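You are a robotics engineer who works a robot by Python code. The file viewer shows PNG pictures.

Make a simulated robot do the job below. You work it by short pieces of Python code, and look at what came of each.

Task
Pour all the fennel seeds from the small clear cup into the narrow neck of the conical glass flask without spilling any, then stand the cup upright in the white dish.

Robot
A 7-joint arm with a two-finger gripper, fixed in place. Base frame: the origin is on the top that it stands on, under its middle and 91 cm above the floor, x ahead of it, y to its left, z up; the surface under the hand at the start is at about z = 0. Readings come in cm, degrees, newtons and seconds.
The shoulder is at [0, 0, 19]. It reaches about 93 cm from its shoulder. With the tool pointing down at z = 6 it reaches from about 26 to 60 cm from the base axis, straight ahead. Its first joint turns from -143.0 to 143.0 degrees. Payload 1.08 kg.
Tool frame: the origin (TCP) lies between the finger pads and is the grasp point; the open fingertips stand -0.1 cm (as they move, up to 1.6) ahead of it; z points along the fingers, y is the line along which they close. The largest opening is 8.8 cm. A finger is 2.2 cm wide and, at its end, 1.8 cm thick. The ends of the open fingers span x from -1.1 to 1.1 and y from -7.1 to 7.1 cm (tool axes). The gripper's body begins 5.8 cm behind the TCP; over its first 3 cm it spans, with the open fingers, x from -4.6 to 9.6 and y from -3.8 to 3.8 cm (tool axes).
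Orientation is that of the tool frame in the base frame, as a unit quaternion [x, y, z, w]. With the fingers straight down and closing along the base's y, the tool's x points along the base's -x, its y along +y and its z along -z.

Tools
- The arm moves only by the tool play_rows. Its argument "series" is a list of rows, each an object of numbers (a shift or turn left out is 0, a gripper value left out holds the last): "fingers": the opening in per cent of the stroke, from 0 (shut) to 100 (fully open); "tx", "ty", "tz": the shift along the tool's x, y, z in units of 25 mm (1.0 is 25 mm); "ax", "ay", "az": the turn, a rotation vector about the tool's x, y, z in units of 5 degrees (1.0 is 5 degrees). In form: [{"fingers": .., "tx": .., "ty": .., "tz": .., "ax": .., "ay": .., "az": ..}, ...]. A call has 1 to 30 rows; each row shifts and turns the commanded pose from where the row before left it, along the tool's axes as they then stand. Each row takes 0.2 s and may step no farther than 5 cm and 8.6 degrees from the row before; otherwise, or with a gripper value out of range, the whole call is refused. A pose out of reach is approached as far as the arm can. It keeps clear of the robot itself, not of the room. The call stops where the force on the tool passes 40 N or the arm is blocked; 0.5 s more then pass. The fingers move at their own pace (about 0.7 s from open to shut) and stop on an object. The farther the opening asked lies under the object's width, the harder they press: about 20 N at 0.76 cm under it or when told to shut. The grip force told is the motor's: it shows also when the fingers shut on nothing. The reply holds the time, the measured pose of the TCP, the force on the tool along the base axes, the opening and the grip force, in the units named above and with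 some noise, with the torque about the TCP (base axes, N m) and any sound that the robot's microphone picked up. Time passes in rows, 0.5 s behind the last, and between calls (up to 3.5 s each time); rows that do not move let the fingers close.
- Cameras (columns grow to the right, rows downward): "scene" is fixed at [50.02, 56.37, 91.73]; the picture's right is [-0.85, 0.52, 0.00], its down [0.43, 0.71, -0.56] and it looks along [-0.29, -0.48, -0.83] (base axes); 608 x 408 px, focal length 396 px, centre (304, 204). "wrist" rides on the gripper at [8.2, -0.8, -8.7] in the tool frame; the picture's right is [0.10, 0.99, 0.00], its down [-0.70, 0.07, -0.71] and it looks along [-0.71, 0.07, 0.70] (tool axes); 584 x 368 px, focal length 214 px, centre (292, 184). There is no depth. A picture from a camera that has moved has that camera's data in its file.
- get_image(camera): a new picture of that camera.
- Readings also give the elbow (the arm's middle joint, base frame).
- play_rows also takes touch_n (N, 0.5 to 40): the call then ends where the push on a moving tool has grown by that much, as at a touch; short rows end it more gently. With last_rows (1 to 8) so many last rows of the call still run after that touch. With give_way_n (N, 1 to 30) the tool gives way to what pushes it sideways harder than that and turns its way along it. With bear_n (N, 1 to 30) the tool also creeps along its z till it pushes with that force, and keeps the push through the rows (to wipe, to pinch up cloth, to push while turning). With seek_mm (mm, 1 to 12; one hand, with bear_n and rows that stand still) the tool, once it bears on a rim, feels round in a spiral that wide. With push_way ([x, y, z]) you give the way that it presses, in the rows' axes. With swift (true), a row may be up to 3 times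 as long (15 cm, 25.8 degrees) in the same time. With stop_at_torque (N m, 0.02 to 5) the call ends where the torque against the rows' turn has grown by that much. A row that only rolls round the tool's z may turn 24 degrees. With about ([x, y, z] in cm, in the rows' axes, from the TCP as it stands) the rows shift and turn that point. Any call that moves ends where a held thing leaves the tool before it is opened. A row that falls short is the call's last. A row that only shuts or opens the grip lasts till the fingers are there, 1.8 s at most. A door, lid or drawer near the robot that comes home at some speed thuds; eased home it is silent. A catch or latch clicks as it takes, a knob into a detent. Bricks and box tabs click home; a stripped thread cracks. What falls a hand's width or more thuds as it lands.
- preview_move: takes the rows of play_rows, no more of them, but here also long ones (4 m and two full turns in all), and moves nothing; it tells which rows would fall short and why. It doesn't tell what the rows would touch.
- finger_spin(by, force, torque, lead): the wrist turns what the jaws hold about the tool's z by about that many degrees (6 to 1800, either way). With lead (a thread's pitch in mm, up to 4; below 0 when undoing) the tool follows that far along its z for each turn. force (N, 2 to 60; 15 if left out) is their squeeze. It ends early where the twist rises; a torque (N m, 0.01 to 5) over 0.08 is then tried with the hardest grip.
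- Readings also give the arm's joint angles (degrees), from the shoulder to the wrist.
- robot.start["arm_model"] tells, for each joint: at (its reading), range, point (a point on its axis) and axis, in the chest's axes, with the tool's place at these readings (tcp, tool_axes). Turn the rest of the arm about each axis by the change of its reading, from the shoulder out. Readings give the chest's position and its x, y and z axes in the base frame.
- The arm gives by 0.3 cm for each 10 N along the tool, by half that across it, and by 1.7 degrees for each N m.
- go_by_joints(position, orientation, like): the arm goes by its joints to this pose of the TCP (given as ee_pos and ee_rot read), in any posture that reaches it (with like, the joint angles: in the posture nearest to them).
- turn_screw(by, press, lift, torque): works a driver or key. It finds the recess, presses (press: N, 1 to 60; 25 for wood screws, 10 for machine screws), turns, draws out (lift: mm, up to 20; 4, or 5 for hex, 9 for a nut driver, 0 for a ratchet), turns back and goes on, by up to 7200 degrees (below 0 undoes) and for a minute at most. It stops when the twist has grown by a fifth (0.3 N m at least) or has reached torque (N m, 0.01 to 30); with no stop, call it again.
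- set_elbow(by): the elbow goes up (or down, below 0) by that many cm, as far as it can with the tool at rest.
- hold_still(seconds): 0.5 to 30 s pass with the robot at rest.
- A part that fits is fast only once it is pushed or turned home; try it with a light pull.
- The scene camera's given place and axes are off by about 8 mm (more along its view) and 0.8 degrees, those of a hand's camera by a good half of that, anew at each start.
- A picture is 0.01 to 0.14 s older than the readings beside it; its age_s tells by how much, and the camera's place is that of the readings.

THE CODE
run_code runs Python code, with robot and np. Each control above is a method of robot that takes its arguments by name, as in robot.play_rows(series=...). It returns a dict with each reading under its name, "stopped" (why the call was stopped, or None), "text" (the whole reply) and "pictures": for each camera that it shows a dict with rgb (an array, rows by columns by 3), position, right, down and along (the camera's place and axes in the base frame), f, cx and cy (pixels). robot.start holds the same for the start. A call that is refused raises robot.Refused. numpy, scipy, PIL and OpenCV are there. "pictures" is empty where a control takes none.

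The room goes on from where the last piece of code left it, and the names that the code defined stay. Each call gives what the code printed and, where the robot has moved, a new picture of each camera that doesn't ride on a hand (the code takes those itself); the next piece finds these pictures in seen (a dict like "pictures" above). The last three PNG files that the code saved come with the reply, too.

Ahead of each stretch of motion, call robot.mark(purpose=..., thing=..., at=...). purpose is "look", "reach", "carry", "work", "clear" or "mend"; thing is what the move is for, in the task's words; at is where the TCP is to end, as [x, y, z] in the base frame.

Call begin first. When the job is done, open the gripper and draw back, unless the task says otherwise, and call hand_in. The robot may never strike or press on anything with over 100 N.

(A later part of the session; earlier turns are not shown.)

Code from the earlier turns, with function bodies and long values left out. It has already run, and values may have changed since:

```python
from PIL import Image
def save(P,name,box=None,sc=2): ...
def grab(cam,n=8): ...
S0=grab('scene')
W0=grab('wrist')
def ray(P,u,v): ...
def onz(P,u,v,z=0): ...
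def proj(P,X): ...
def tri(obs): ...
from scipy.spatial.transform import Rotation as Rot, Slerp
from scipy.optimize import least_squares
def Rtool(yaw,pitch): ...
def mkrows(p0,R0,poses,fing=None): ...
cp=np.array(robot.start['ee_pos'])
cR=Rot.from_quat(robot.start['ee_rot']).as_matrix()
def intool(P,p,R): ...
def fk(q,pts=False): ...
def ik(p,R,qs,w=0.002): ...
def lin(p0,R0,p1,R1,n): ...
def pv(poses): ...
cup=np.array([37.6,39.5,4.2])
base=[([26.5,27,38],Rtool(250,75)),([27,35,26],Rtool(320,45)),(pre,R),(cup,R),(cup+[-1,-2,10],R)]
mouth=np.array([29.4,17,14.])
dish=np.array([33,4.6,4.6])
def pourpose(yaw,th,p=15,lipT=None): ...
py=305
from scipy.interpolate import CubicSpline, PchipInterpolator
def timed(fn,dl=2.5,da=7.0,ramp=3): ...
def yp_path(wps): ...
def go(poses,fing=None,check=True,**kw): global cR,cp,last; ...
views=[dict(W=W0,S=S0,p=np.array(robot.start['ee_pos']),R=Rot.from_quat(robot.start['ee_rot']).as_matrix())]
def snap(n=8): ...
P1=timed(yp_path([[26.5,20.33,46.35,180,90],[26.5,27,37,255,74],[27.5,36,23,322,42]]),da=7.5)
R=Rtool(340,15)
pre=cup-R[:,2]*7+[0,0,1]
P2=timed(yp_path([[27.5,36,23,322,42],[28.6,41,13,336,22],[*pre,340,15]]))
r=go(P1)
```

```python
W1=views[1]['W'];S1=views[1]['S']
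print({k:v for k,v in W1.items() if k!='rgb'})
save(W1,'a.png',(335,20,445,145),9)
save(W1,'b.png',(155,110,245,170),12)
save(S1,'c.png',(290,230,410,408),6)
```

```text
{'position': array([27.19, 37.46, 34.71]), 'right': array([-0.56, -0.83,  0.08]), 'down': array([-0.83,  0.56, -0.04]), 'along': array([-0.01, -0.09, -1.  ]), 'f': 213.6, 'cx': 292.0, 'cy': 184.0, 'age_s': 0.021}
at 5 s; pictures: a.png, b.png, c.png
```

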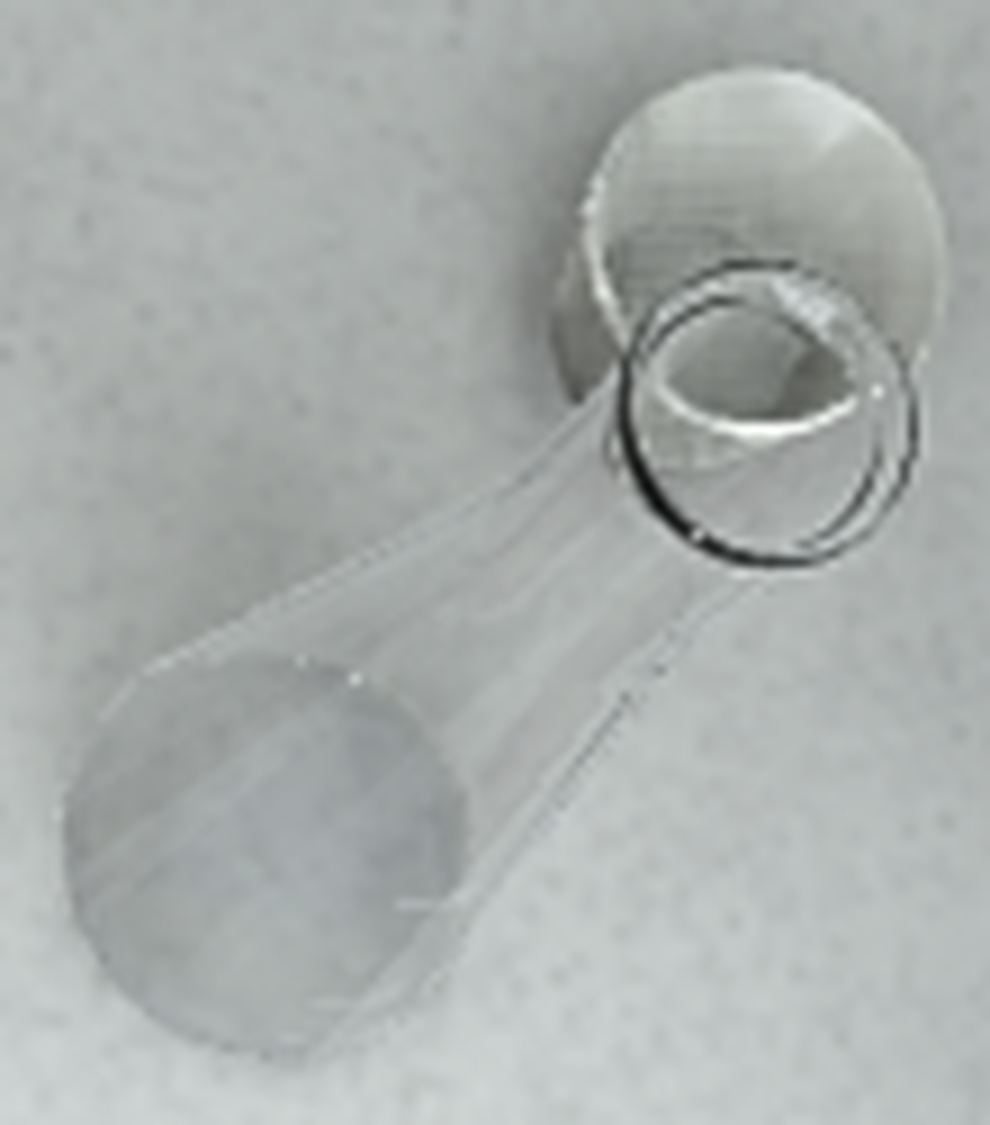

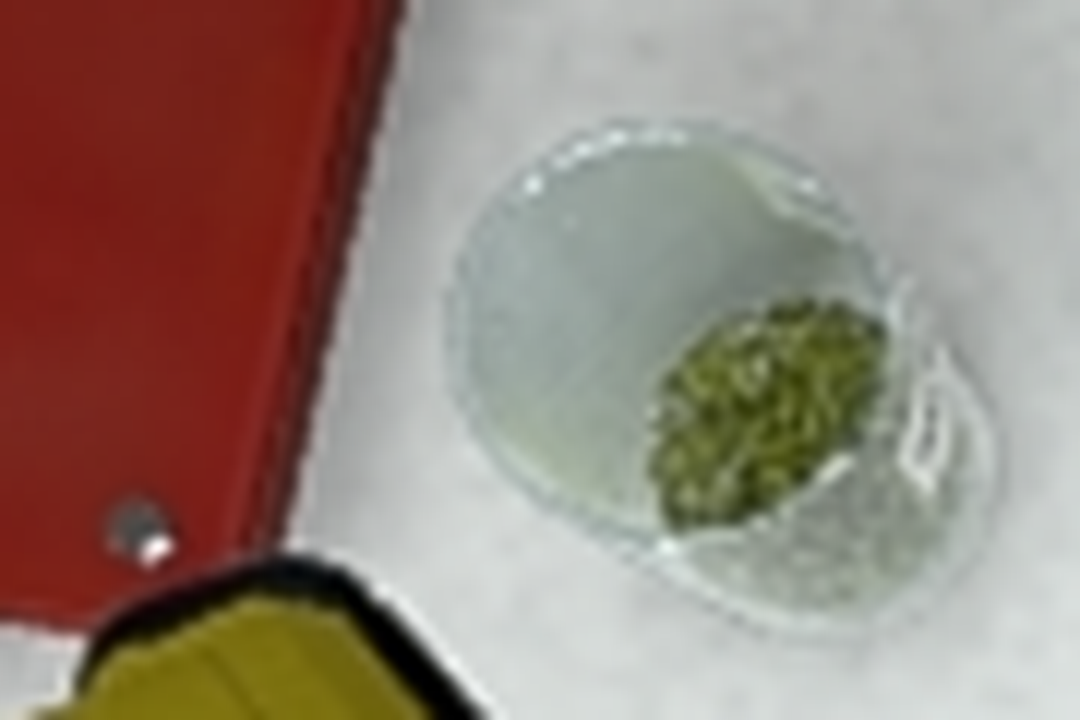

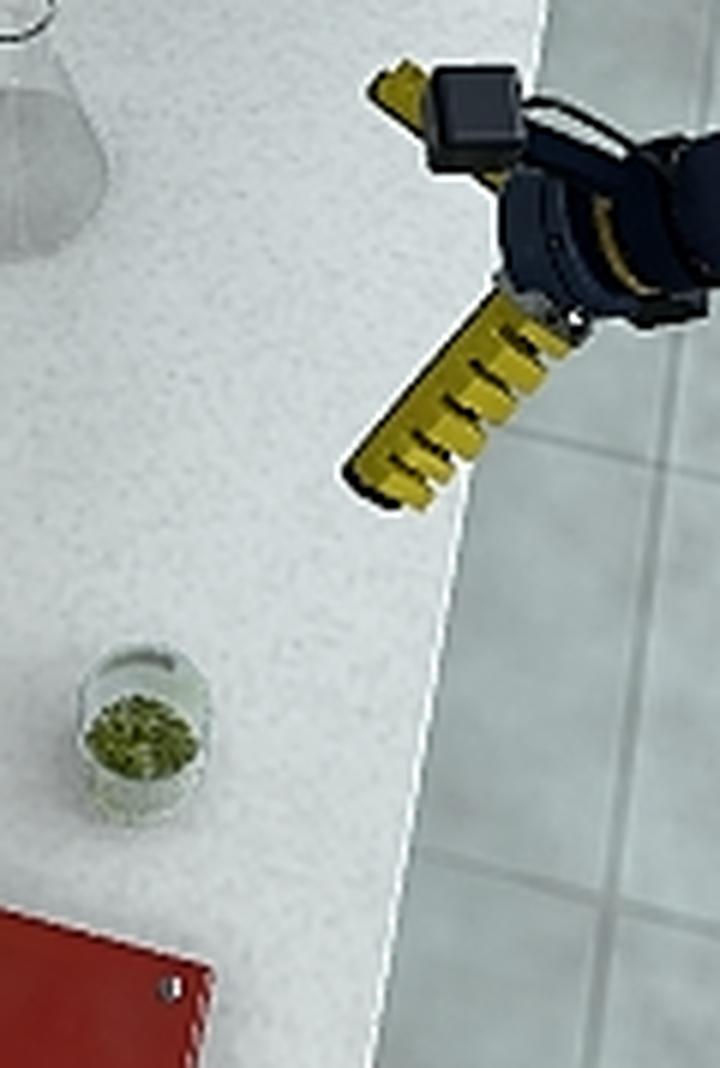

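```python
import cv2
from scipy.ndimage import map_coordinates, gaussian_filter
def ortho(P,x0,x1,y0,y1,z=0,res=.1,col=False):
    xs=np.arange(x0,x1,res);ys=np.arange(y0,y1,res);X,Y=np.meshgrid(xs,ys)
    uv=proj(P,np.stack([X.ravel(),Y.ravel(),np.full(X.size,z)],1))
    if col: return np.stack([map_coordinates(P['rgb'][...,c],[uv[:,1]-.5,uv[:,0]-.5],order=3).reshape(X.shape) for c in range(3)],-1)
    return map_coordinates(P['rgb'].mean(2),[uv[:,1]-.5,uv[:,0]-.5],order=3).reshape(X.shape)
def match(A,B,box=(0,60,-15,50),h=30,sr=25,thr=.45):
    a=ortho(A,*box);b=ortho(B,*box)
    f=lambda i:(gaussian_filter(i,1.2)-gaussian_filter(i,5)).astype(np.float32)
    fa,fb=f(a),f(b);out=[]
    for i in range(h+sr,a.shape[0]-h-sr,40):
        for j in range(h+sr,a.shape[1]-h-sr,40):
            t=fa[i-h:i+h,j-h:j+h]
            if np.abs(t).max()>12 or a[i-h:i+h,j-h:j+h].min()<120:continue
            c=cv2.matchTemplate(np.clip(fb[i-h-sr:i+h+sr,j-h-sr:j+h+sr],-10,10),t,cv2.TM_CCOEFF_NORMED)
            k,l=np.unravel_index(c.argmax(),c.shape)
            if c[k,l]<thr or min(k,l)<1 or max(k,l)>=2*sr:continue
            dk=.5*(c[k-1,l]-c[k+1,l])/(c[k-1,l]-2*c[k,l]+c[k+1,l]);dl=.5*(c[k,l-1]-c[k,l+1])/(c[k,l-1]-2*c[k,l]+c[k,l+1])
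            X=np.array([box[0]+j*.1,box[2]+i*.1,0]);d=np.array([l+dl-sr,k+dk-sr,0])*.1
            out.append((X,d,c[k,l],proj(A,X)[0],proj(B,X+d)[0]))
    return out
M10=match(W1,W0);M1S=match(W1,S1)
for M in (M10,M1S):
    print(len(M))
    for m in M[::3]:print(m[0][:2],m[1][:2],round(float(m[2]),2))
```

```text
35
[29.5 -9.5] [ 0.42 -1.76] 0.66
[37.5 10.5] [ 0.65 -0.99] 0.59
[45.5 14.5] [ 0.82 -0.96] 0.92
[25.5 22.5] [ 0.55 -0.62] 0.5
[45.5 22.5] [ 0.81 -0.76] 0.93
[29.5 26.5] [ 0.54 -0.56] 0.93
[41.5 26.5] [ 0.74 -0.66] 0.91
[25.5 30.5] [ 0.49 -0.48] 0.95
[37.5 30.5] [ 0.69 -0.55] 0.94
[49.5 30.5] [ 0.88 -0.63] 0.88
[33.5 34.5] [ 0.64 -0.47] 0.95
[45.5 34.5] [ 0.81 -0.54] 0.92
43
[17.5 -1.5] [-1.88 -2.28] 0.85
[13.5  2.5] [-1.92 -2.08] 0.82
[13.5  6.5] [-1.85 -1.92] 0.85
[ 9.5 10.5] [-1.88 -1.74] 0.75
[21.5 10.5] [-1.62 -1.89] 0.7
[ 5.5 14.5] [-1.9  -1.53] 0.9
[45.5 14.5] [-0.97 -2.08] 0.89
[41.5 18.5] [-1.  -1.9] 0.91
[41.5 22.5] [-0.94 -1.78] 0.9
[29.5 26.5] [-1.11 -1.51] 0.93
[41.5 26.5] [-0.91 -1.69] 0.93
[25.5 30.5] [-1.13 -1.39] 0.92
[37.5 30.5] [-0.92 -1.54] 0.91
[33.5 34.5] [-0.95 -1.45] 0.58
[29.5 38.5] [-0.93 -1.27] 0.93
at 5 s; pictures: none, as the robot has not moved
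```

```python
def corr(P,c):
    Q=dict(P);B=np.stack([P['right'],P['down'],P['along']],1)
    Q['position']=np.array(P['position'])+B@c[:3];B2=B@Rot.from_rotvec(np.radians(c[3:6])).as_matrix()
    Q['right'],Q['down'],Q['along']=B2.T;Q['f']=P['f']*(1+c[6]/100);return Q
isW=lambda P:P['cx']==292
pairs=[(W1,W0,M10),(W1,S1,M1S),(W0,S1,match(W0,S1,sr=35))]
def C(P,x=None):
    x=cal if x is None else x
    return corr(P,x[:7] if isW(P) else x[7:14])
def onzs(P,uv,z):
    d=P['along']+np.outer((uv[:,0]-P['cx'])/P['f'],P['right'])+np.outer((uv[:,1]-P['cy'])/P['f'],P['down'])
    return P['position']+d*((z-P['position'][2])/d[:,2])[:,None]
def res(x,pr=True):
    r=[]
    for A,B,M in pairs:
        ua=np.array([m[3] for m in M]);ub=np.array([m[4] for m in M])
        r.append(((onzs(C(A,x),ua,x[14])-onzs(C(B,x),ub,x[14]))[:,:2]/.08).ravel())
    if not pr:return [np.median(np.abs(a))*.08 for a in r]
    return np.r_[np.concatenate(r),x/np.array([.3,.3,.5,.4,.4,.4,.5,.6,.6,1,.6,.6,.6,.5,.1])]
sol=least_squares(res,np.zeros(15),loss='soft_l1');cal=sol.x
print(cal,res(cal,False));print(np.sqrt(np.diag(np.linalg.inv(sol.jac.T@sol.jac))))
def report():
    s,w0,w1=C(S0),C(W0),C(W1)
    print('mouth',tri([(s,230+740/12,200+360/12),(w0,185+83.5,10+53.6),(w1,335+770/9,20+413/9)]))
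    print('flask base',tri([(s,220+435/6,190+412/6),(w0,185+88,10+34),(w1,335+265/9,20+855/9)]))
    print('dish rim',tri([(s,220+210/6,190+190/6),(w0,185+26.5,10+50),(w1,335+766/9,20+252/9)]))
    print('dish floor',tri([(s,220+214/6,190+214/6),(w0,185+29.3,10+47)]))
    print('cup rim',tri([(s,285+468/16,325+378/16),(w0,340+485/16,70+545/16),(w1,155+675/12,110+337/12)]))
    print('cup base',tri([(s,285+450/16,325+530/16),(w0,340+380/16,70+370/16),(w1,155+825/12,110+468/12)]))
    print('bolt',tri([(s,290+170/6,230+988/6),(w0,340+755/16,70+645/16),(w1,155+138/12,110+530/12)]))
report()
```

```text
[-0.25  0.21 -1.14  0.14  0.51  0.16  0.01 -0.02  0.59 -2.21 -0.26 -0.28
 -0.61 -0.11 -0.02] [np.float64(0.00662797178620167), np.float64(0.008077893791561763), np.float64(0.0040712665634004)]
[0.07 0.1  0.22 0.12 0.08 0.23 0.36 0.35 0.25 0.59 0.13 0.22 0.2  0.45
 0.1 ]
mouth (array([29.71, 16.82, 14.32]), [0.07, 0.08, 0.1])
flask base (array([29.79, 16.77, -0.38]), [0.13, 0.05, 0.14])
dish rim (array([33.72,  3.45,  2.55]), [0.08, 0.09, 0.1])
dish floor (array([33.69,  3.4 ,  0.14]), [0.07, 0.07])
cup rim (array([37.96, 40.57,  6.86]), [0.02, 0.04, 0.05])
cup base (array([38.13, 40.71, -0.26]), [0.11, 0.18, 0.27])
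bolt (array([41.36, 47.98,  1.69]), [0.01, 0.08, 0.07])
at 5 s; pictures: none, as the robot has not moved
```

```python
cup=np.array([38.0,40.6,4.5]);R=Rtool(340,15);pre=cup-R[:,2]*6+[0,0,1]
P2=timed(yp_path([[27.5,36,23,322,42],[29.6,41.6,13,336,22],[*pre,340,15]]))
robot.mark(purpose='reach',thing='small clear cup',at=cup.tolist())
r=go(P2,np.linspace(100,88,len(P2)))
if r:
    v=snap();save(v['W'],'w.png',None,2)
```

```text
10 rows t: 7.4
ee_pos: [32.61, 42.63, 6.87]
ee_rot: [0.782, -0.138, 0.598, 0.107]
contact_force: [-0.3, 0.3, 0.2]
wrist_torque: [-0.03, 0.03, -0.01]
width: 7.91
gripper_force: 1.0
joint angles: [-49.6, 32.6, -20.1, 8.6, -69.4, 32.5, -45.1]
elbow: [10.08, 36.62, 25.88]
joints allow a turn about the tool's z of: [220.0, -130.0]
chest position: [-0.01, 0.1, 27.54]
chest axes: [[1.0, 0.0, 0.0], [0.0, 1.0, 0.0], [0.0, 0.0, 1.0]]
err [ 0.06  0.05 -0.18] [-0.07  0.2  -0.12]
at 7 s; pictures: scene, w.png
```

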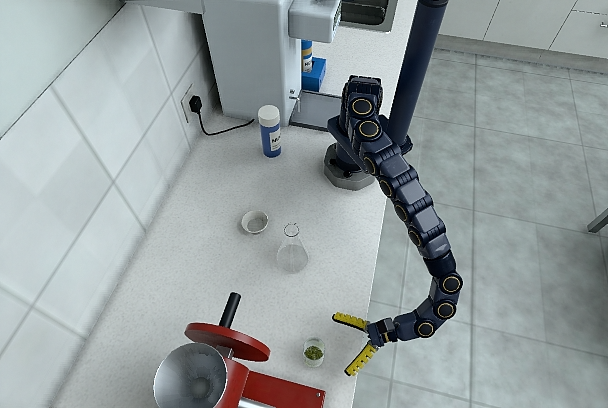

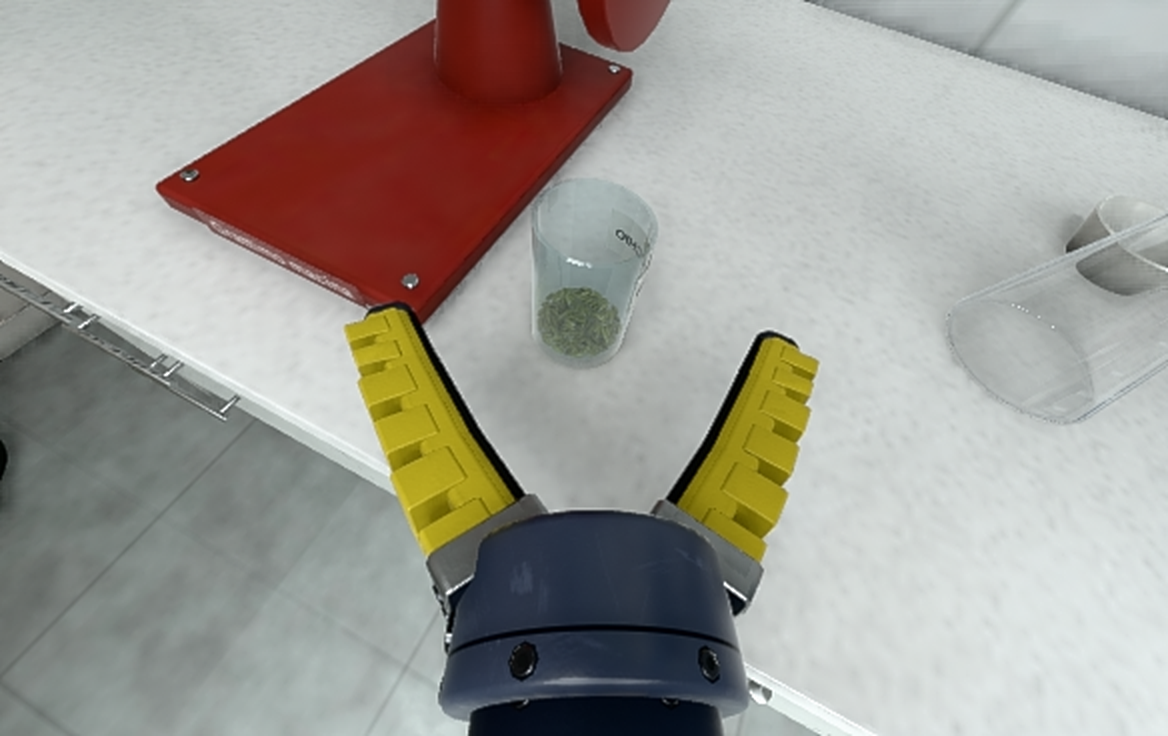

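```python
W2=views[2]['W'];S2=views[2]['S']
def addpair(A,B,**kw):
    M=match(C(A),C(B),sr=8,**kw);print(len(M),np.mean([m[1] for m in M],0),np.std([m[1] for m in M],0));pairs.append((A,B,M))
pairs=[]
for A,B in [(W1,W0),(W1,S1),(W0,S1),(W2,W1),(W2,S1),(W2,W0)]: addpair(A,B,box=(0,70,-25,52),h=20,thr=.7)
sol=least_squares(res,cal,loss='soft_l1',f_scale=.3);cal=sol.x
print(cal,res(cal,False));report()
save(W2,'b.png',(255,80,340,190),10)
```

```text
43 [-0.   -0.01  0.  ] [0.02 0.02 0.  ]
75 [ 0.01 -0.    0.  ] [0.01 0.01 0.  ]
94 [0.02 0.   0.  ] [0.01 0.01 0.  ]
34 [-0.06 -0.05  0.  ] [0.03 0.01 0.  ]
67 [-0.01 -0.06  0.  ] [0.04 0.01 0.  ]
77 [-0.02 -0.06  0.  ] [0.04 0.01 0.  ]
[-0.22  0.27 -1.3   0.16  0.46  0.18  0.12 -0.04  0.6  -2.46 -0.22 -0.24
 -0.58 -0.02  0.  ] [np.float64(0.005990352795036458), np.float64(0.006458085061236574), np.float64(0.005490221307723253), np.float64(0.011565430531112142), np.float64(0.008120188600909017), np.float64(0.007477328258257643)]
mouth (array([29.67, 16.81, 14.39]), [0.09, 0.08, 0.1])
flask base (array([29.76, 16.76, -0.35]), [0.13, 0.05, 0.14])
dish rim (array([33.69,  3.41,  2.59]), [0.09, 0.09, 0.1])
dish floor (array([33.65,  3.37,  0.17]), [0.07, 0.07])
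cup rim (array([37.96, 40.6 ,  6.89]), [0.02, 0.04, 0.03])
cup base (array([38.13, 40.74, -0.24]), [0.1, 0.17, 0.25])
bolt (array([41.37, 48.02,  1.72]), [0.01, 0.08, 0.07])
at 7 s; pictures: b.png
```

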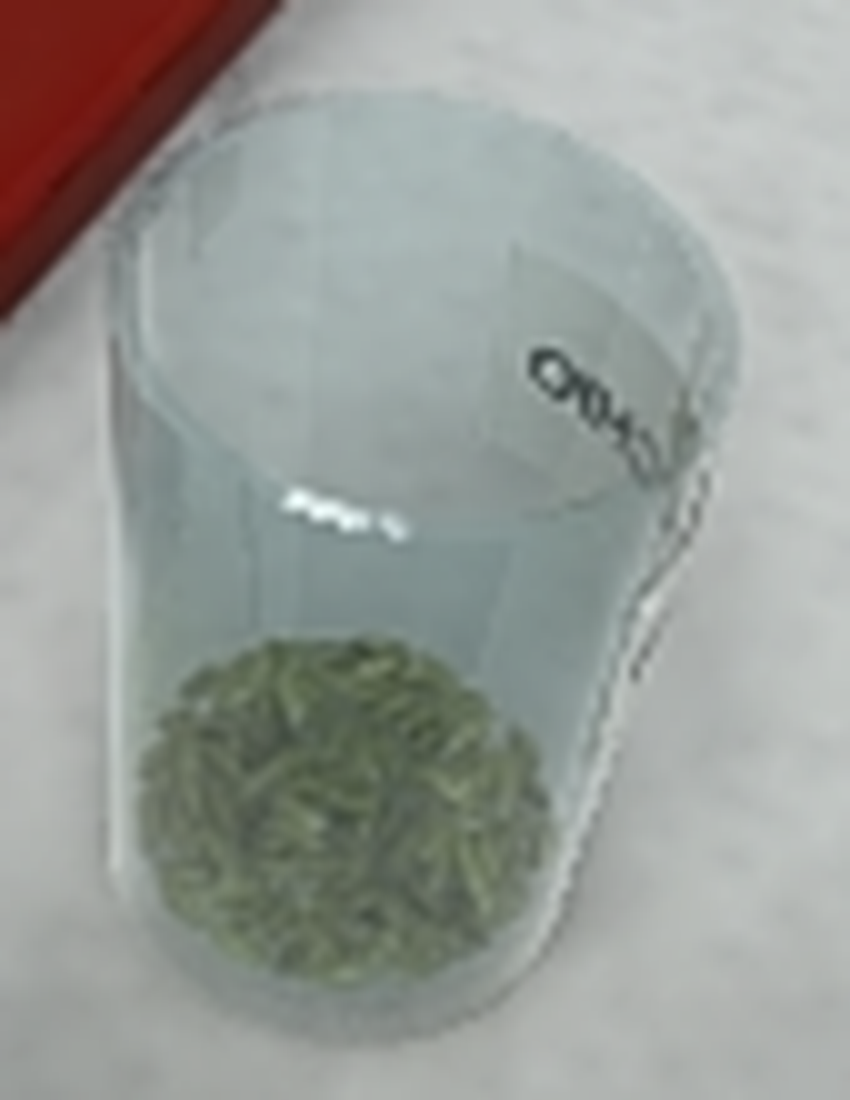

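```python
from PIL import ImageDraw
def px(pts,x0,y0,sc): return np.array(pts,float)/sc+[x0,y0]
def fitcirc(obs,x0,zfix=None):
    def f(x):
        z=x[2] if zfix is None else zfix
        return np.concatenate([np.linalg.norm(onzs(C(P),uv,z)[:,:2]-x[:2],axis=1)-x[3] for P,uv in obs])
    s=least_squares(f,x0);return s.x,np.std(s.fun).round(3)
rim2=px([(107,280),(130,205),(230,120),(380,90),(540,120),(680,215),(742,340),(715,440),(630,502),(470,532),(300,502),(170,420),(122,350)],255,80,10)
rim1=px([(447,325),(500,190),(660,117),(820,178),(898,330),(848,470),(680,550),(510,470)],155,110,12)
print('rim',fitcirc([(W2,rim2),(W1,rim1)],[38,40.6,7,2.5]))
print('base',fitcirc([(W2,px([(112,880),(150,965),(240,1030),(340,1048),(450,1025),(540,955)],255,80,10))],[38,40.6,0,2.2],0))
m1=px([(622,400),(660,300),(760,260),(870,305),(919,425),(880,525),(775,568),(665,520)],335,20,9)
m0=px([(738,520),(765,450),(830,425),(900,460),(932,545),(905,615),(840,642),(770,605)],185,10,10)
mS=px([(648,358),(675,305),(800,305),(832,358),(805,418),(738,443),(672,418)],230,200,12)
print('mouth',fitcirc([(W1,m1),(W0,m0),(S0,mS)],[29.7,16.8,14,1.7]))
d0=px([(98,450),(130,360),(215,317),(330,360),(410,450),(434,540),(395,640),(305,683),(190,635),(120,540)],185,10,10)
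dS=px([(138,265),(190,165),(310,118),(420,155),(462,230),(425,330),(290,402),(180,360)],230,200,12)
d1=px([(585,225),(630,120),(755,66),(880,120),(946,260),(770,438),(605,310)],335,20,9)
print('dish rim',fitcirc([(W1,d1),(W0,d0),(S0,dS)],[33.7,3.4,2.6,3.5]))
f0=px([(192,440),(215,380),(270,360),(385,480),(380,550),(320,583),(230,535)],185,10,10);fS=px([(212,310),(245,250),(330,222),(395,260),(225,355)],230,200,12)
print('dish floor',fitcirc([(W0,f0),(S0,fS)],[33.7,3.4,.3,2.3]))
def circ(c,r,R=np.eye(3),n=72):
    a=np.linspace(0,2*np.pi,n+1);return np.array(c)+r*(np.outer(np.cos(a),R[:,0])+np.outer(np.sin(a),R[:,1]))
def overlay(P,name,box,sc,curves):
    im=Image.fromarray(P['rgb'].astype(np.uint8)).crop(box);im=im.resize((im.width*sc,im.height*sc),Image.LANCZOS);d=ImageDraw.Draw(im)
    for X,col in curves:
        for u,v in (proj(C(P),X)-box[:2])*sc: d.ellipse([u-1.5,v-1.5,u+1.5,v+1.5],fill=col)
    im.save(name)
WT=intool(C(W2),views[2]['p'],views[2]['R']);print(WT['position'])
for u,v in [(520,497),(672,503),(412,310),(757,335)]:
    o,d=ray(WT,u/2,v/2); print(o+d*(1.1-o[0])/d[0])
save(W2,'a.png',(465,85,584,220),8)
```

```text
rim (array([37.99, 40.56,  7.06,  2.39]), np.float64(0.045))
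base (array([37.87, 40.66, -0.21,  2.35]), np.float64(0.026))
mouth (array([29.68, 16.83, 14.46,  1.81]), np.float64(0.129))
dish rim (array([33.71,  3.52,  2.83,  3.6 ]), np.float64(0.061))
dish floor (array([33.65,  3.45,  0.41,  2.24]), np.float64(0.051))
[ 9.03 -1.28 -9.73]
[ 1.1  -1.68 -5.53]
[ 1.1   1.42 -5.51]
[ 1.1  -5.27  0.06]
[1.1  4.97 0.17]
at 7 s; pictures: a.png
```

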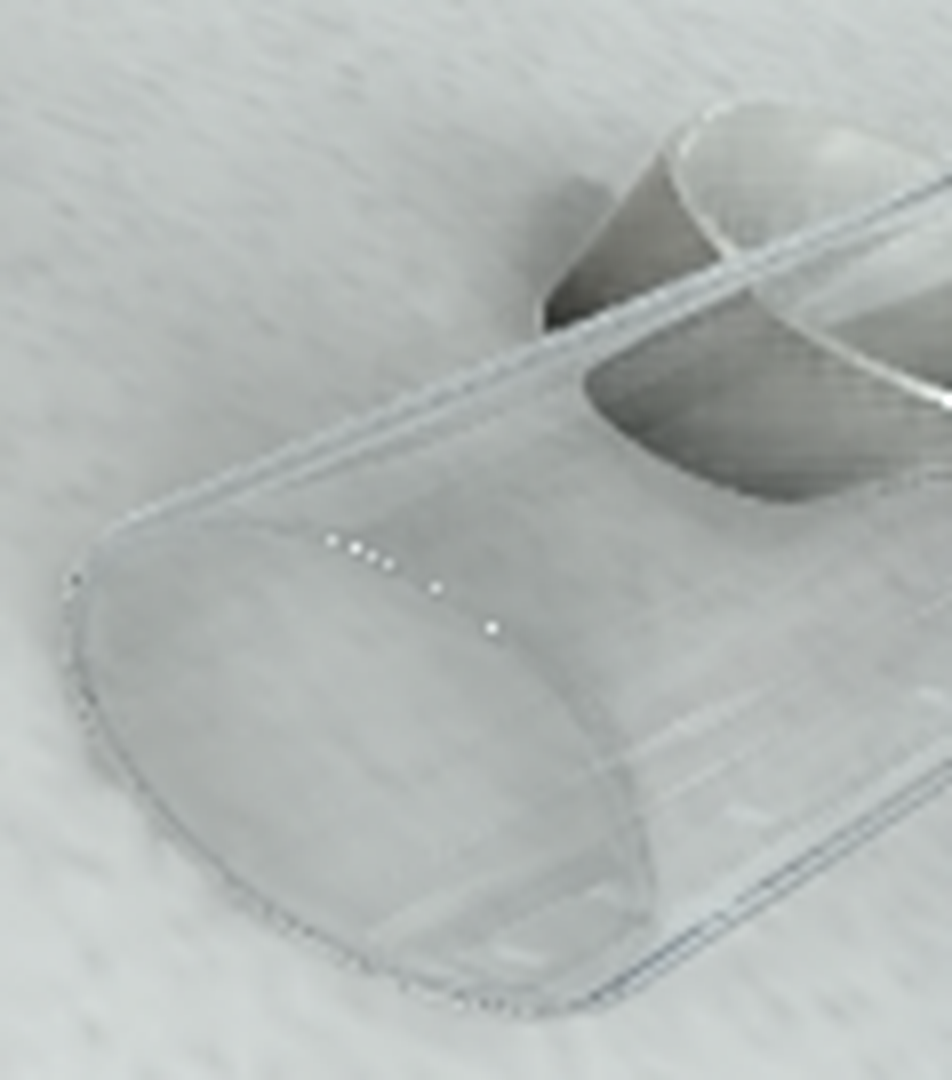

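```python
cupc=np.array([38.0,40.62,0])
g=cupc+[0,0,4.75]+R[:,2]*.55+R[:,1]*.03
p0=cp.copy()
ss=[.12,.35,.62,.85,.97,1,1,1,1]
poses=[(p0+(g-p0)*s,R) for s in ss]
r=go(poses,[88,86,83,78,72,64,56,46,46])
if r:
    v=snap();save(v['W'],'w.png',None,2);save(v['S'],'c.png',(280,300,400,400),8)
```

```text
9 rows t: 9.8
ee_pos: [38.53, 40.5, 4.42]
ee_rot: [0.782, -0.138, 0.598, 0.108]
contact_force: [0.1, -0.8, -0.4]
mean force: [-0.05, 0.05, -0.04]
wrist_torque: [0.0, 0.01, 0.01]
width: 4.43
gripper_force: 9.4
joint angles: [-47.9, 33.7, -16.0, 8.6, -76.8, 30.1, -44.6]
elbow: [14.79, 35.49, 23.84]
joints allow a turn about the tool's z of: [220.0, -130.0]
chest position: [-0.01, 0.1, 27.54]
chest axes: [[1.0, 0.0, 0.0], [0.0, 1.0, 0.0], [0.0, 0.0, 1.0]]
err [ 0.04  0.09 -0.19] [-0.16  0.22 -0.19]
at 10 s; pictures: scene, w.png, c.png
```

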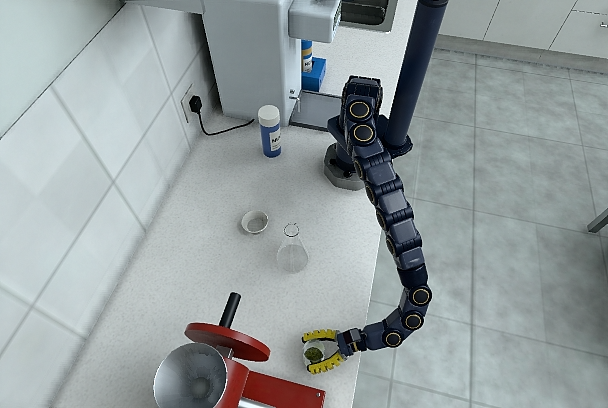

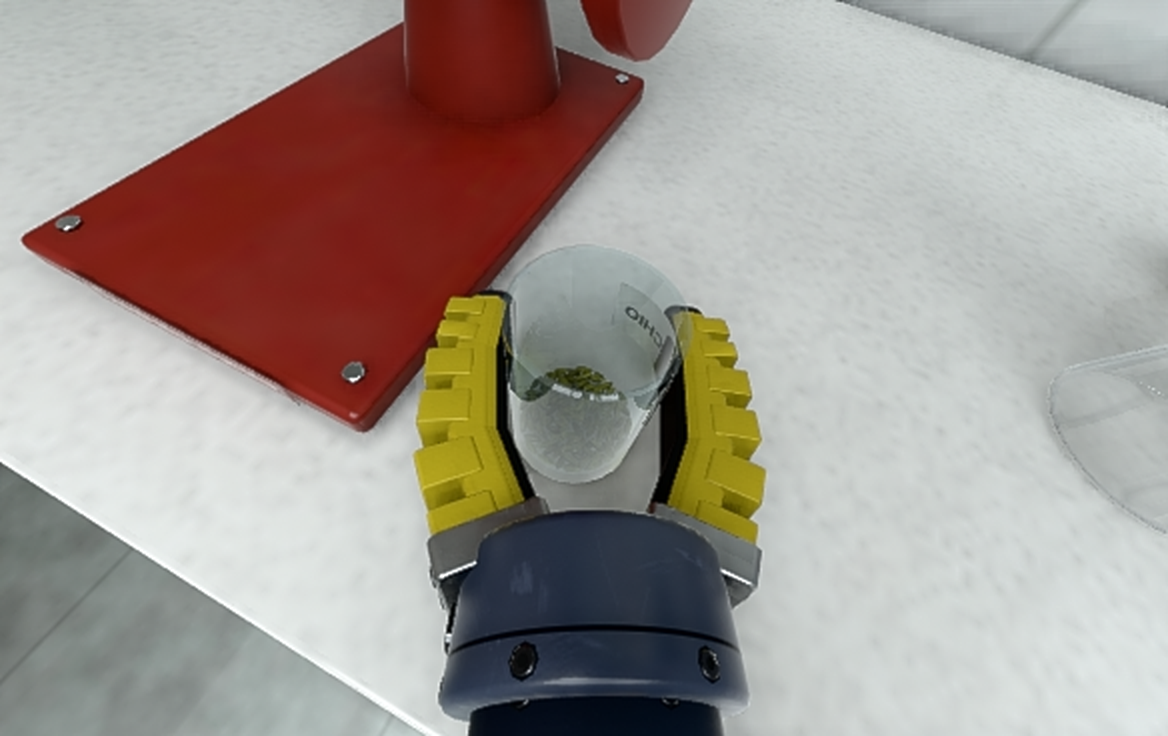

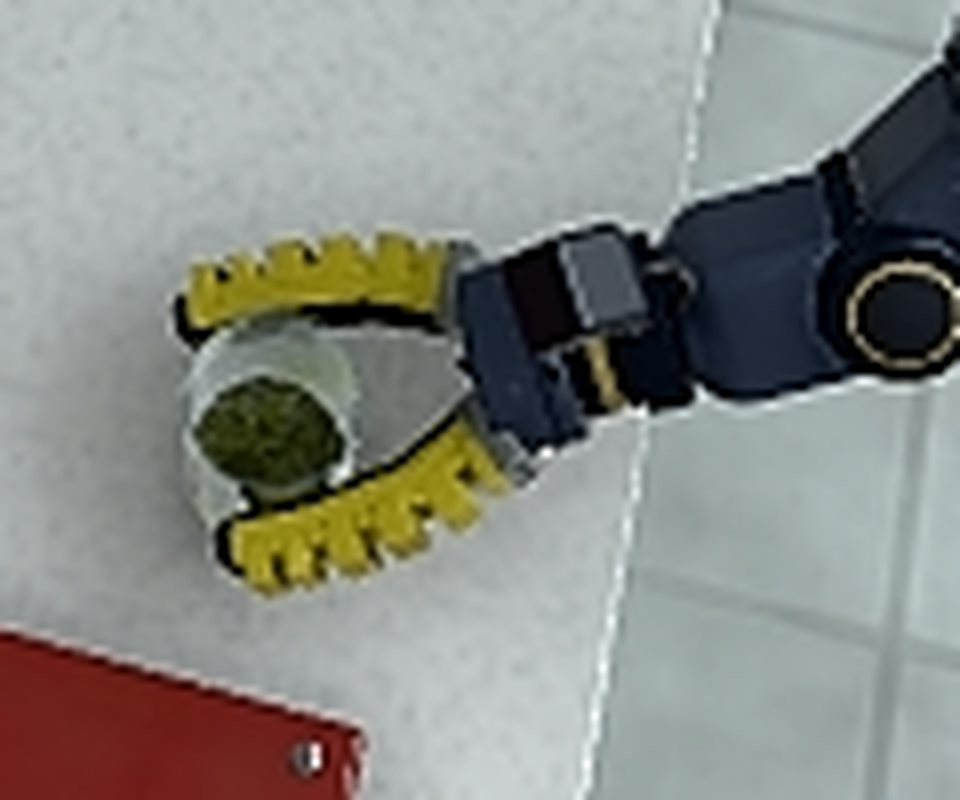

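```python
W3=views[3]['W'];S3=views[3]['S']
addpair(W3,W1,box=(0,70,-25,52),h=20,thr=.7);addpair(W3,S1,box=(0,70,-25,52),h=20,thr=.7)
overlay(W3,'b.png',(235,110,360,250),8,[(circ([37.99,40.56,7.06],2.39),'red'),(circ([37.99,40.56,0],2.35),'blue')])
```

```text
30 [0.01 0.19 0.  ] [0.05 0.04 0.  ]
59 [-0.08  0.29  0.  ] [0.11 0.11 0.  ]
at 10 s; pictures: b.png
```

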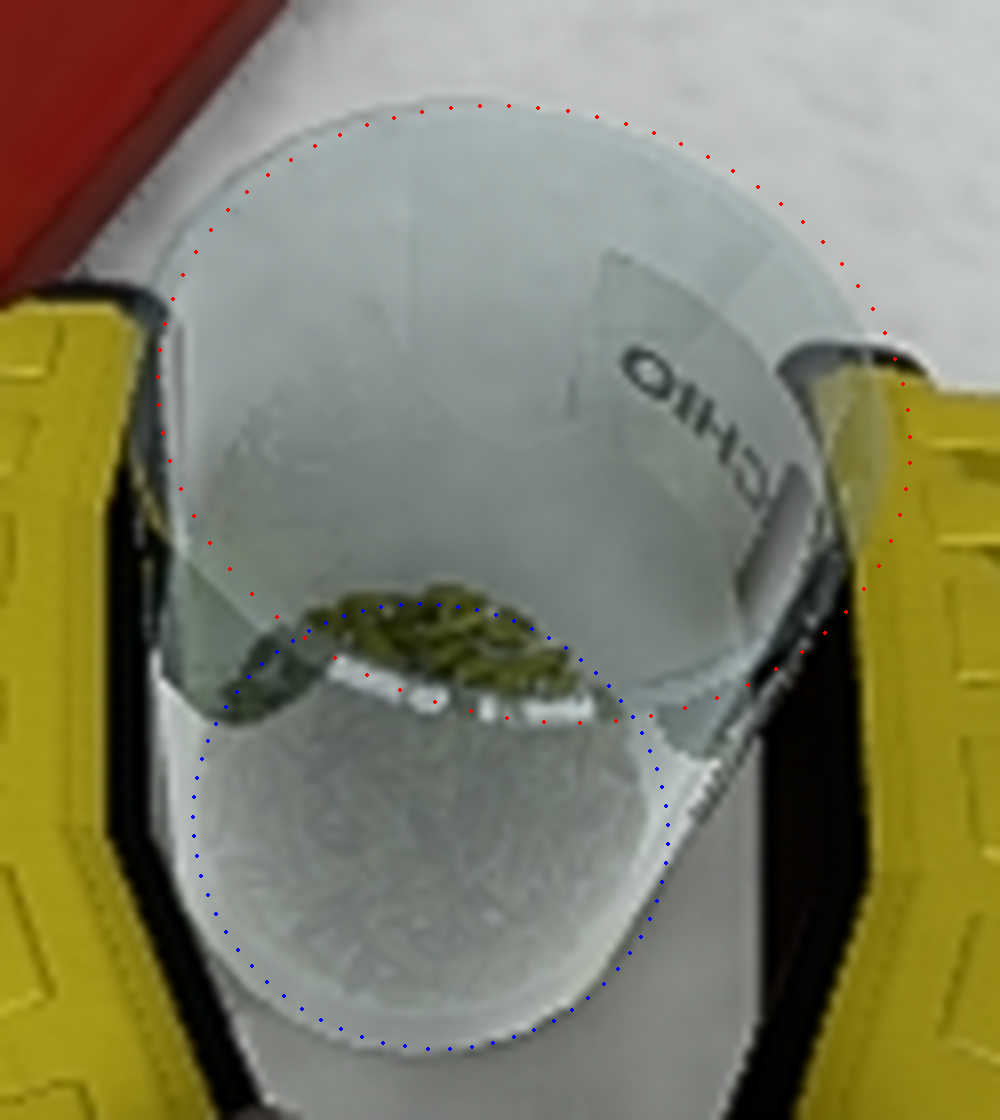

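```python
Ps=[robot.get_image(camera='wrist') for _ in range(8)]
print(Ps[0]['text'])
np.set_printoptions(precision=3)
for p in Ps[:4]: print(p['pictures']['wrist']['position'],p['pictures']['wrist']['along'])
print(W3['position'],W3['along'])
for v in views:
    T=intool(v['W'],v['p'],v['R']);print(T['position'],T['along'],T['right'])
```

```text
taken
[32.99 43.5  14.71] [ 0.442 -0.242 -0.864]
[32.99 43.5  14.71] [ 0.442 -0.242 -0.864]
[32.99 43.5  14.71] [ 0.442 -0.242 -0.864]
[32.99 43.5  14.71] [ 0.442 -0.242 -0.864]
[32.99 43.5  14.71] [ 0.442 -0.242 -0.864]
[ 8.23 -0.66 -8.6 ] [-0.706  0.073  0.705] [0.103 0.995 0.001]
[ 8.164 -0.913 -8.805] [-0.705  0.074  0.706] [0.105 0.994 0.001]
[ 8.327 -0.986 -8.62 ] [-0.707  0.073  0.703] [0.104 0.995 0.   ]
[ 8.306 -0.864 -8.708] [-0.704  0.071  0.707] [0.102 0.995 0.001]
at 10 s; pictures: none, as the robot has not moved
```

```python
for i,v in enumerate(views): v['W']['id']=i
mountp=np.array([8.24,-.84,-8.68])
def C(P,x=None):
    x=cal if x is None else x
    if not isW(P): return corr(P,x[7:14])
    c=x[:7].copy();i=P.get('id');
    if i is not None and 15+6*i<len(x): c[:6]+=x[15+6*i:21+6*i]
    return corr(P,c)
def res(x,pr=True):
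    r=[]
    for A,B,M in pairs:
        ua=np.array([m[3] for m in M]);ub=np.array([m[4] for m in M])
        r.append(((onzs(C(A,x),ua,x[14])-onzs(C(B,x),ub,x[14]))[:,:2]/.02).ravel())
    if not pr:return np.array([np.median(np.abs(a))*.02 for a in r])
    r.append(x[:15]/np.array([.4,.4,.8,.4,.4,.4,.3,.6,.6,1.5,.6,.6,.6,.3,.05]))
    for i in range((len(x)-15)//6):
        v=views[i];P=v['W'];B=np.stack([P['right'],P['down'],P['along']],1)
        m=B.T@(v['p']+v['R']@mountp-P['position'])/2
        r.append((x[15+6*i:21+6*i]-np.r_[m,0,0,0])/np.array([.05]*3+[.1]*3))
    # fingers are symmetric about tool y=0
    T=intool(corr(W0,x[:7]),views[0]['p'],views[0]['R']);T['position']=T['position']+mountp-[8.23,-.66,-8.6]
    ys=[]
    for u,v in [(520,497),(672,503),(412,310),(757,335)]:
        o,d=ray(T,u/2,v/2);ys.append((o+d*(1.1-o[0])/d[0])[1])
    r.append([np.mean(ys)/.06])
    return np.concatenate(r)
def refit():
    global cal
    for i,v in enumerate(views): v['W']['id']=i
    x=np.zeros(15+6*len(views));x[:len(cal)]=cal
    cal=least_squares(res,x,loss='soft_l1').x;print(cal[:15],res(cal,False))
refit();report()
rim3=px([(142,350),(175,240),(300,133),(470,96),(650,135),(790,235),(865,335),(892,450),(850,575),(730,678),(560,716),(420,700)],235,110,8)
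print('rim',fitcirc([(W2,rim2),(W1,rim1)],[38,40.6,7,2.5]))
print('rim',fitcirc([(W3,rim3),(W2,rim2),(W1,rim1)],[38,40.6,7,2.5]))
print('rim',fitcirc([(W3,rim3)],[38,40.6,7,2.5],7.06))
print('mouth',fitcirc([(W1,m1),(W0,m0),(S0,mS)],[29.7,16.8,14,1.7]))
print('dish rim',fitcirc([(W1,d1),(W0,d0),(S0,dS)],[33.7,3.4,2.6,3.5]))
```

```text
[-0.203  0.189 -1.191  0.084  0.455  0.204 -0.033 -0.217  0.507 -2.297
 -0.251 -0.169 -0.565 -0.078 -0.008] [0.003 0.004 0.004 0.005 0.006 0.006 0.006 0.005]
mouth (array([29.681, 16.724, 14.368]), [0.08, 0.09, 0.1])
flask base (array([29.759, 16.679, -0.345]), [0.13, 0.04, 0.14])
dish rim (array([33.67 ,  3.345,  2.58 ]), [0.08, 0.09, 0.1])
dish floor (array([33.642,  3.302,  0.173]), [0.07, 0.07])
cup rim (array([37.975, 40.479,  6.876]), [0.02, 0.04, 0.04])
cup base (array([38.145, 40.627, -0.246]), [0.1, 0.17, 0.25])
bolt (array([41.385, 47.898,  1.708]), [0.01, 0.09, 0.08])
rim (array([38.026, 40.43 ,  7.006,  2.391]), np.float64(0.041))
rim (array([38.132, 40.477,  6.927,  2.394]), np.float64(0.09))
rim (array([38.108, 40.665,  7.   ,  2.364]), np.float64(0.028))
mouth (array([29.69 , 16.74 , 14.435,  1.811]), np.float64(0.126))
dish rim (array([33.691,  3.451,  2.826,  3.599]), np.float64(0.061))
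at 10 s; pictures: none, as the robot has not moved
```

```python
mountB=Rot.from_matrix([np.stack([intool(v['W'],v['p'],v['R'])[k] for k in('right','down','along')],1) for v in views]).mean().as_matrix()
def truepose(i):
    P=corr(views[i]['W'],np.r_[cal[15+6*i:21+6*i],0]);B=np.stack([P['right'],P['down'],P['along']],1)
    Rt=Rot.from_matrix(B@mountB.T).as_matrix();return P['position']-Rt@mountp,Rt
for i in range(4):print(truepose(i)[0],views[i]['p'])
pg,Rg=truepose(3)
rimT=Rg.T@(np.array([38.108,40.665,7.06])-pg);print('rim centre in tool',rimT)
cupRT=Rtool(0,15.2).T   # cup axes (fwd,left,up) in tool frame
lipT=rimT+cupRT[:,0]*2.38;print(lipT)
mouth=np.array([29.70,16.73,14.5])
py=305
def hv(yaw):return np.array([np.cos(np.radians(yaw)),np.sin(np.radians(yaw)),0])
def lippose(th,back,up,side=0,yaw=None):
    yaw=py if yaw is None else yaw
    Q=Rtool(yaw,15+th);return mouth-hv(py)*back+hv(py+90)*side+[0,0,up]-Q@lipT,Q
e=lippose(45,3.0,3.2)[0];print(e)
wps=[[*cp,340,15],[*(cp+[-.6,-.3,4]),339,15],[33,33,13.5,325,22],[*e,py,60]]
P3=timed(yp_path(wps),dl=2.2,da=5)
print(len(P3),pv(P3+[lippose(t,.7,.7) for t in (70,90,110,130)]))
```

```text
[26.536 20.408 46.265] [26.5  20.33 46.35]
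[27.379 36.155 22.801] [27.44 36.08 22.75]
[32.621 42.674  6.94 ] [32.61 42.63  6.87]
[38.574 40.522  4.439] [38.53 40.5   4.42]
rim centre in tool [ 2.404  0.035 -1.153]
[3.028 0.035 1.144]
[26.176 21.824 17.177]
18 every row is in reach
at 10 s; pictures: scene
```

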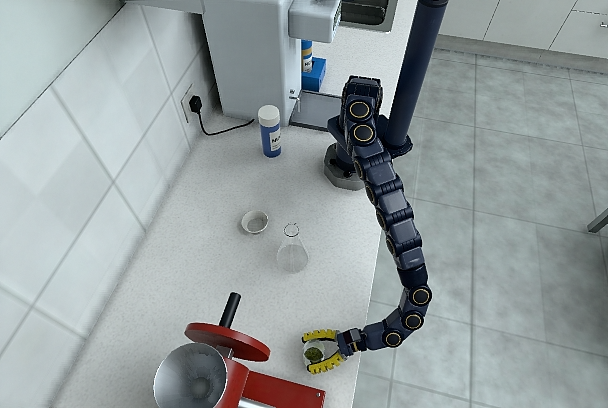

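```python
robot.mark(purpose='carry',thing='small clear cup',at=e.tolist())
r=go(P3,[42]*len(P3))
def show(v,box=(215,60,375,260),sc=6):
    v['W']['id']=len(views)-1
    overlay(v['W'],'b.png',box,sc,[(circ(mouth,1.95),'red')])
if r:
    v=snap();save(v['W'],'w.png',None,2);show(v)
```

```text
18 rows t: 13.7
ee_pos: [26.22, 22.04, 17.07]
ee_rot: [0.856, -0.447, 0.23, 0.118]
contact_force: [0.1, 0.5, -0.8]
wrist_torque: [-0.02, -0.02, 0.0]
width: 4.48
gripper_force: 19.0
joint angles: [-56.7, 11.3, -3.5, 28.5, -28.7, 16.3, -42.6]
elbow: [13.59, 24.36, 51.8]
joints allow a turn about the tool's z of: [140.0, -140.0]
chest position: [-0.01, 0.1, 27.54]
chest axes: [[1.0, 0.0, 0.0], [0.0, 1.0, 0.0], [0.0, 0.0, 1.0]]
err [ 0.044  0.216 -0.107] [ 0.142 -0.153 -0.091]
at 14 s; pictures: scene, w.png, b.png
```

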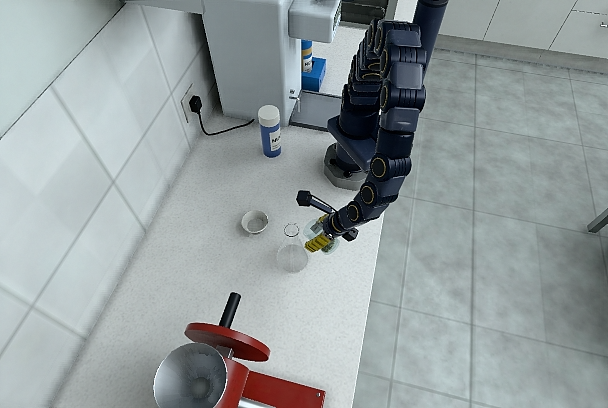

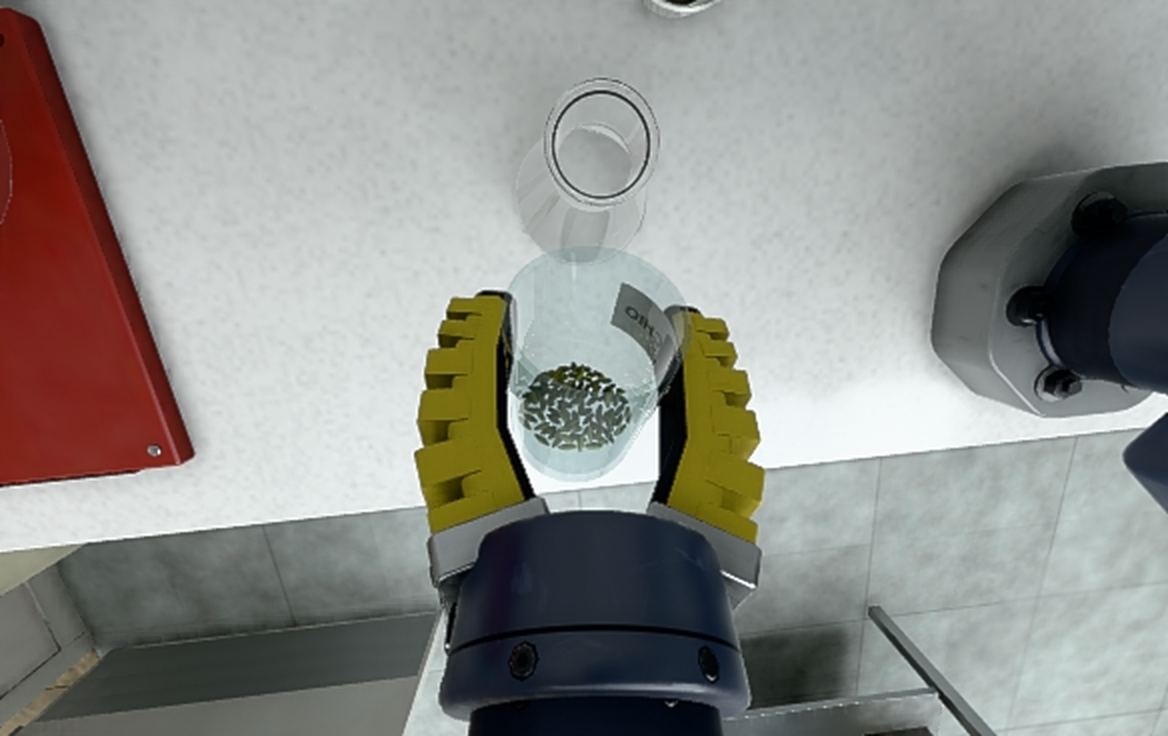

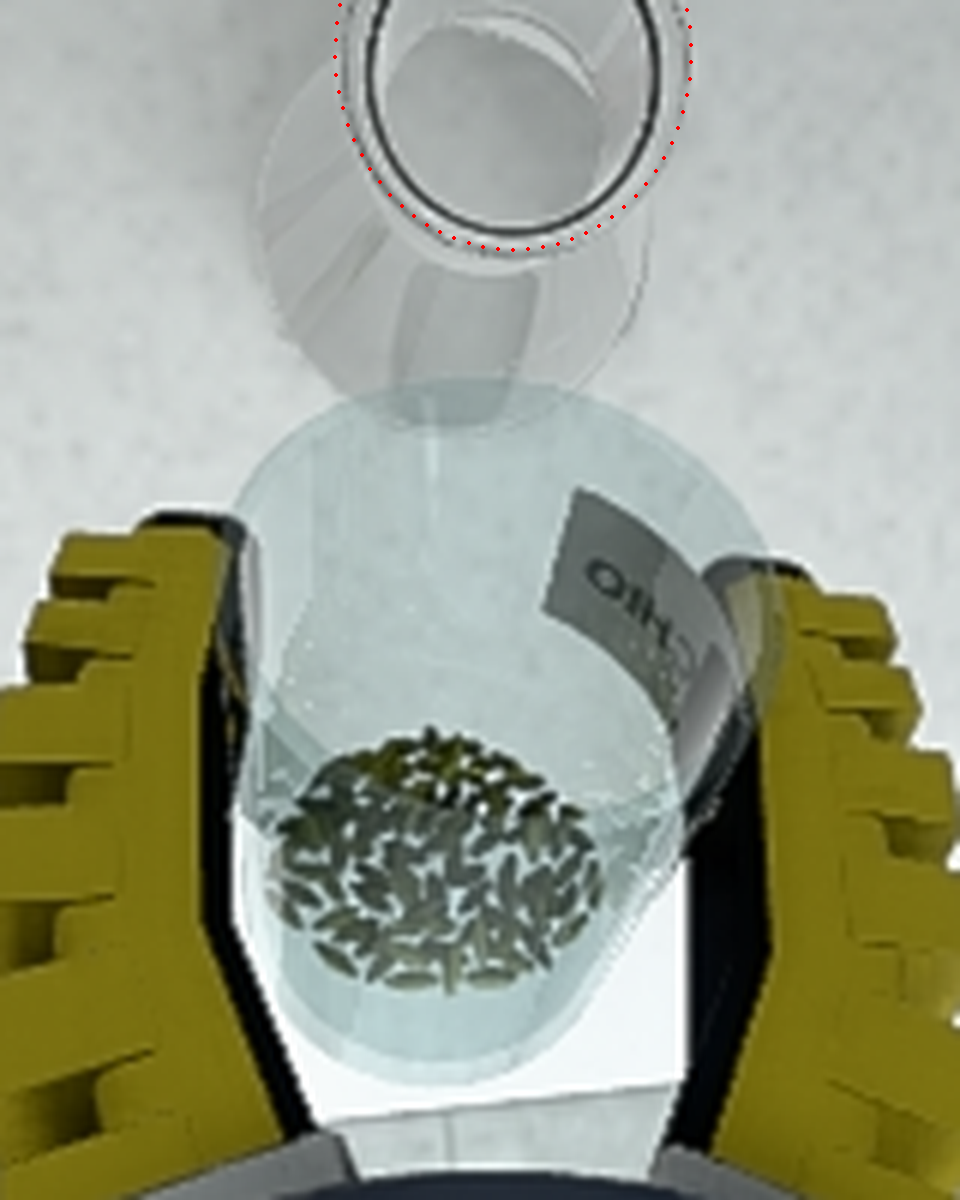

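```python
W4=views[4]['W'];S4=views[4]['S']
addpair(W4,W1,box=(0,70,-25,52),h=20,thr=.7);addpair(W4,S1,box=(0,70,-25,52),h=20,thr=.7);refit()
p4,R4=truepose(4);print(p4,views[4]['p'],cp)
overlay(W4,'a.png',(260,30,345,115),12,[])
overlay(W4,'b.png',(235,110,360,250),8,[(circ(p4+R4@rimT,2.38,R4@cupRT),'red'),(circ(p4+R4@(rimT-7.06*cupRT[:,2]),2.35,R4@cupRT),'blue')])
save(S4,'c.png',(260,170,390,290),8)
```

```text
36 [ 0.135 -0.108  0.   ] [0.05 0.02 0.  ]
35 [ 0.149 -0.116  0.   ] [0.05  0.023 0.   ]
[-0.206  0.145 -1.141  0.078  0.456  0.242 -0.01  -0.319  0.516 -2.239
 -0.265 -0.113 -0.53  -0.032 -0.   ] [0.003 0.004 0.004 0.005 0.006 0.006 0.005 0.005 0.003 0.005]
[26.124 22.069 17.017] [26.22 22.04 17.07] [26.176 21.824 17.177]
at 14 s; pictures: a.png, b.png, c.png
```

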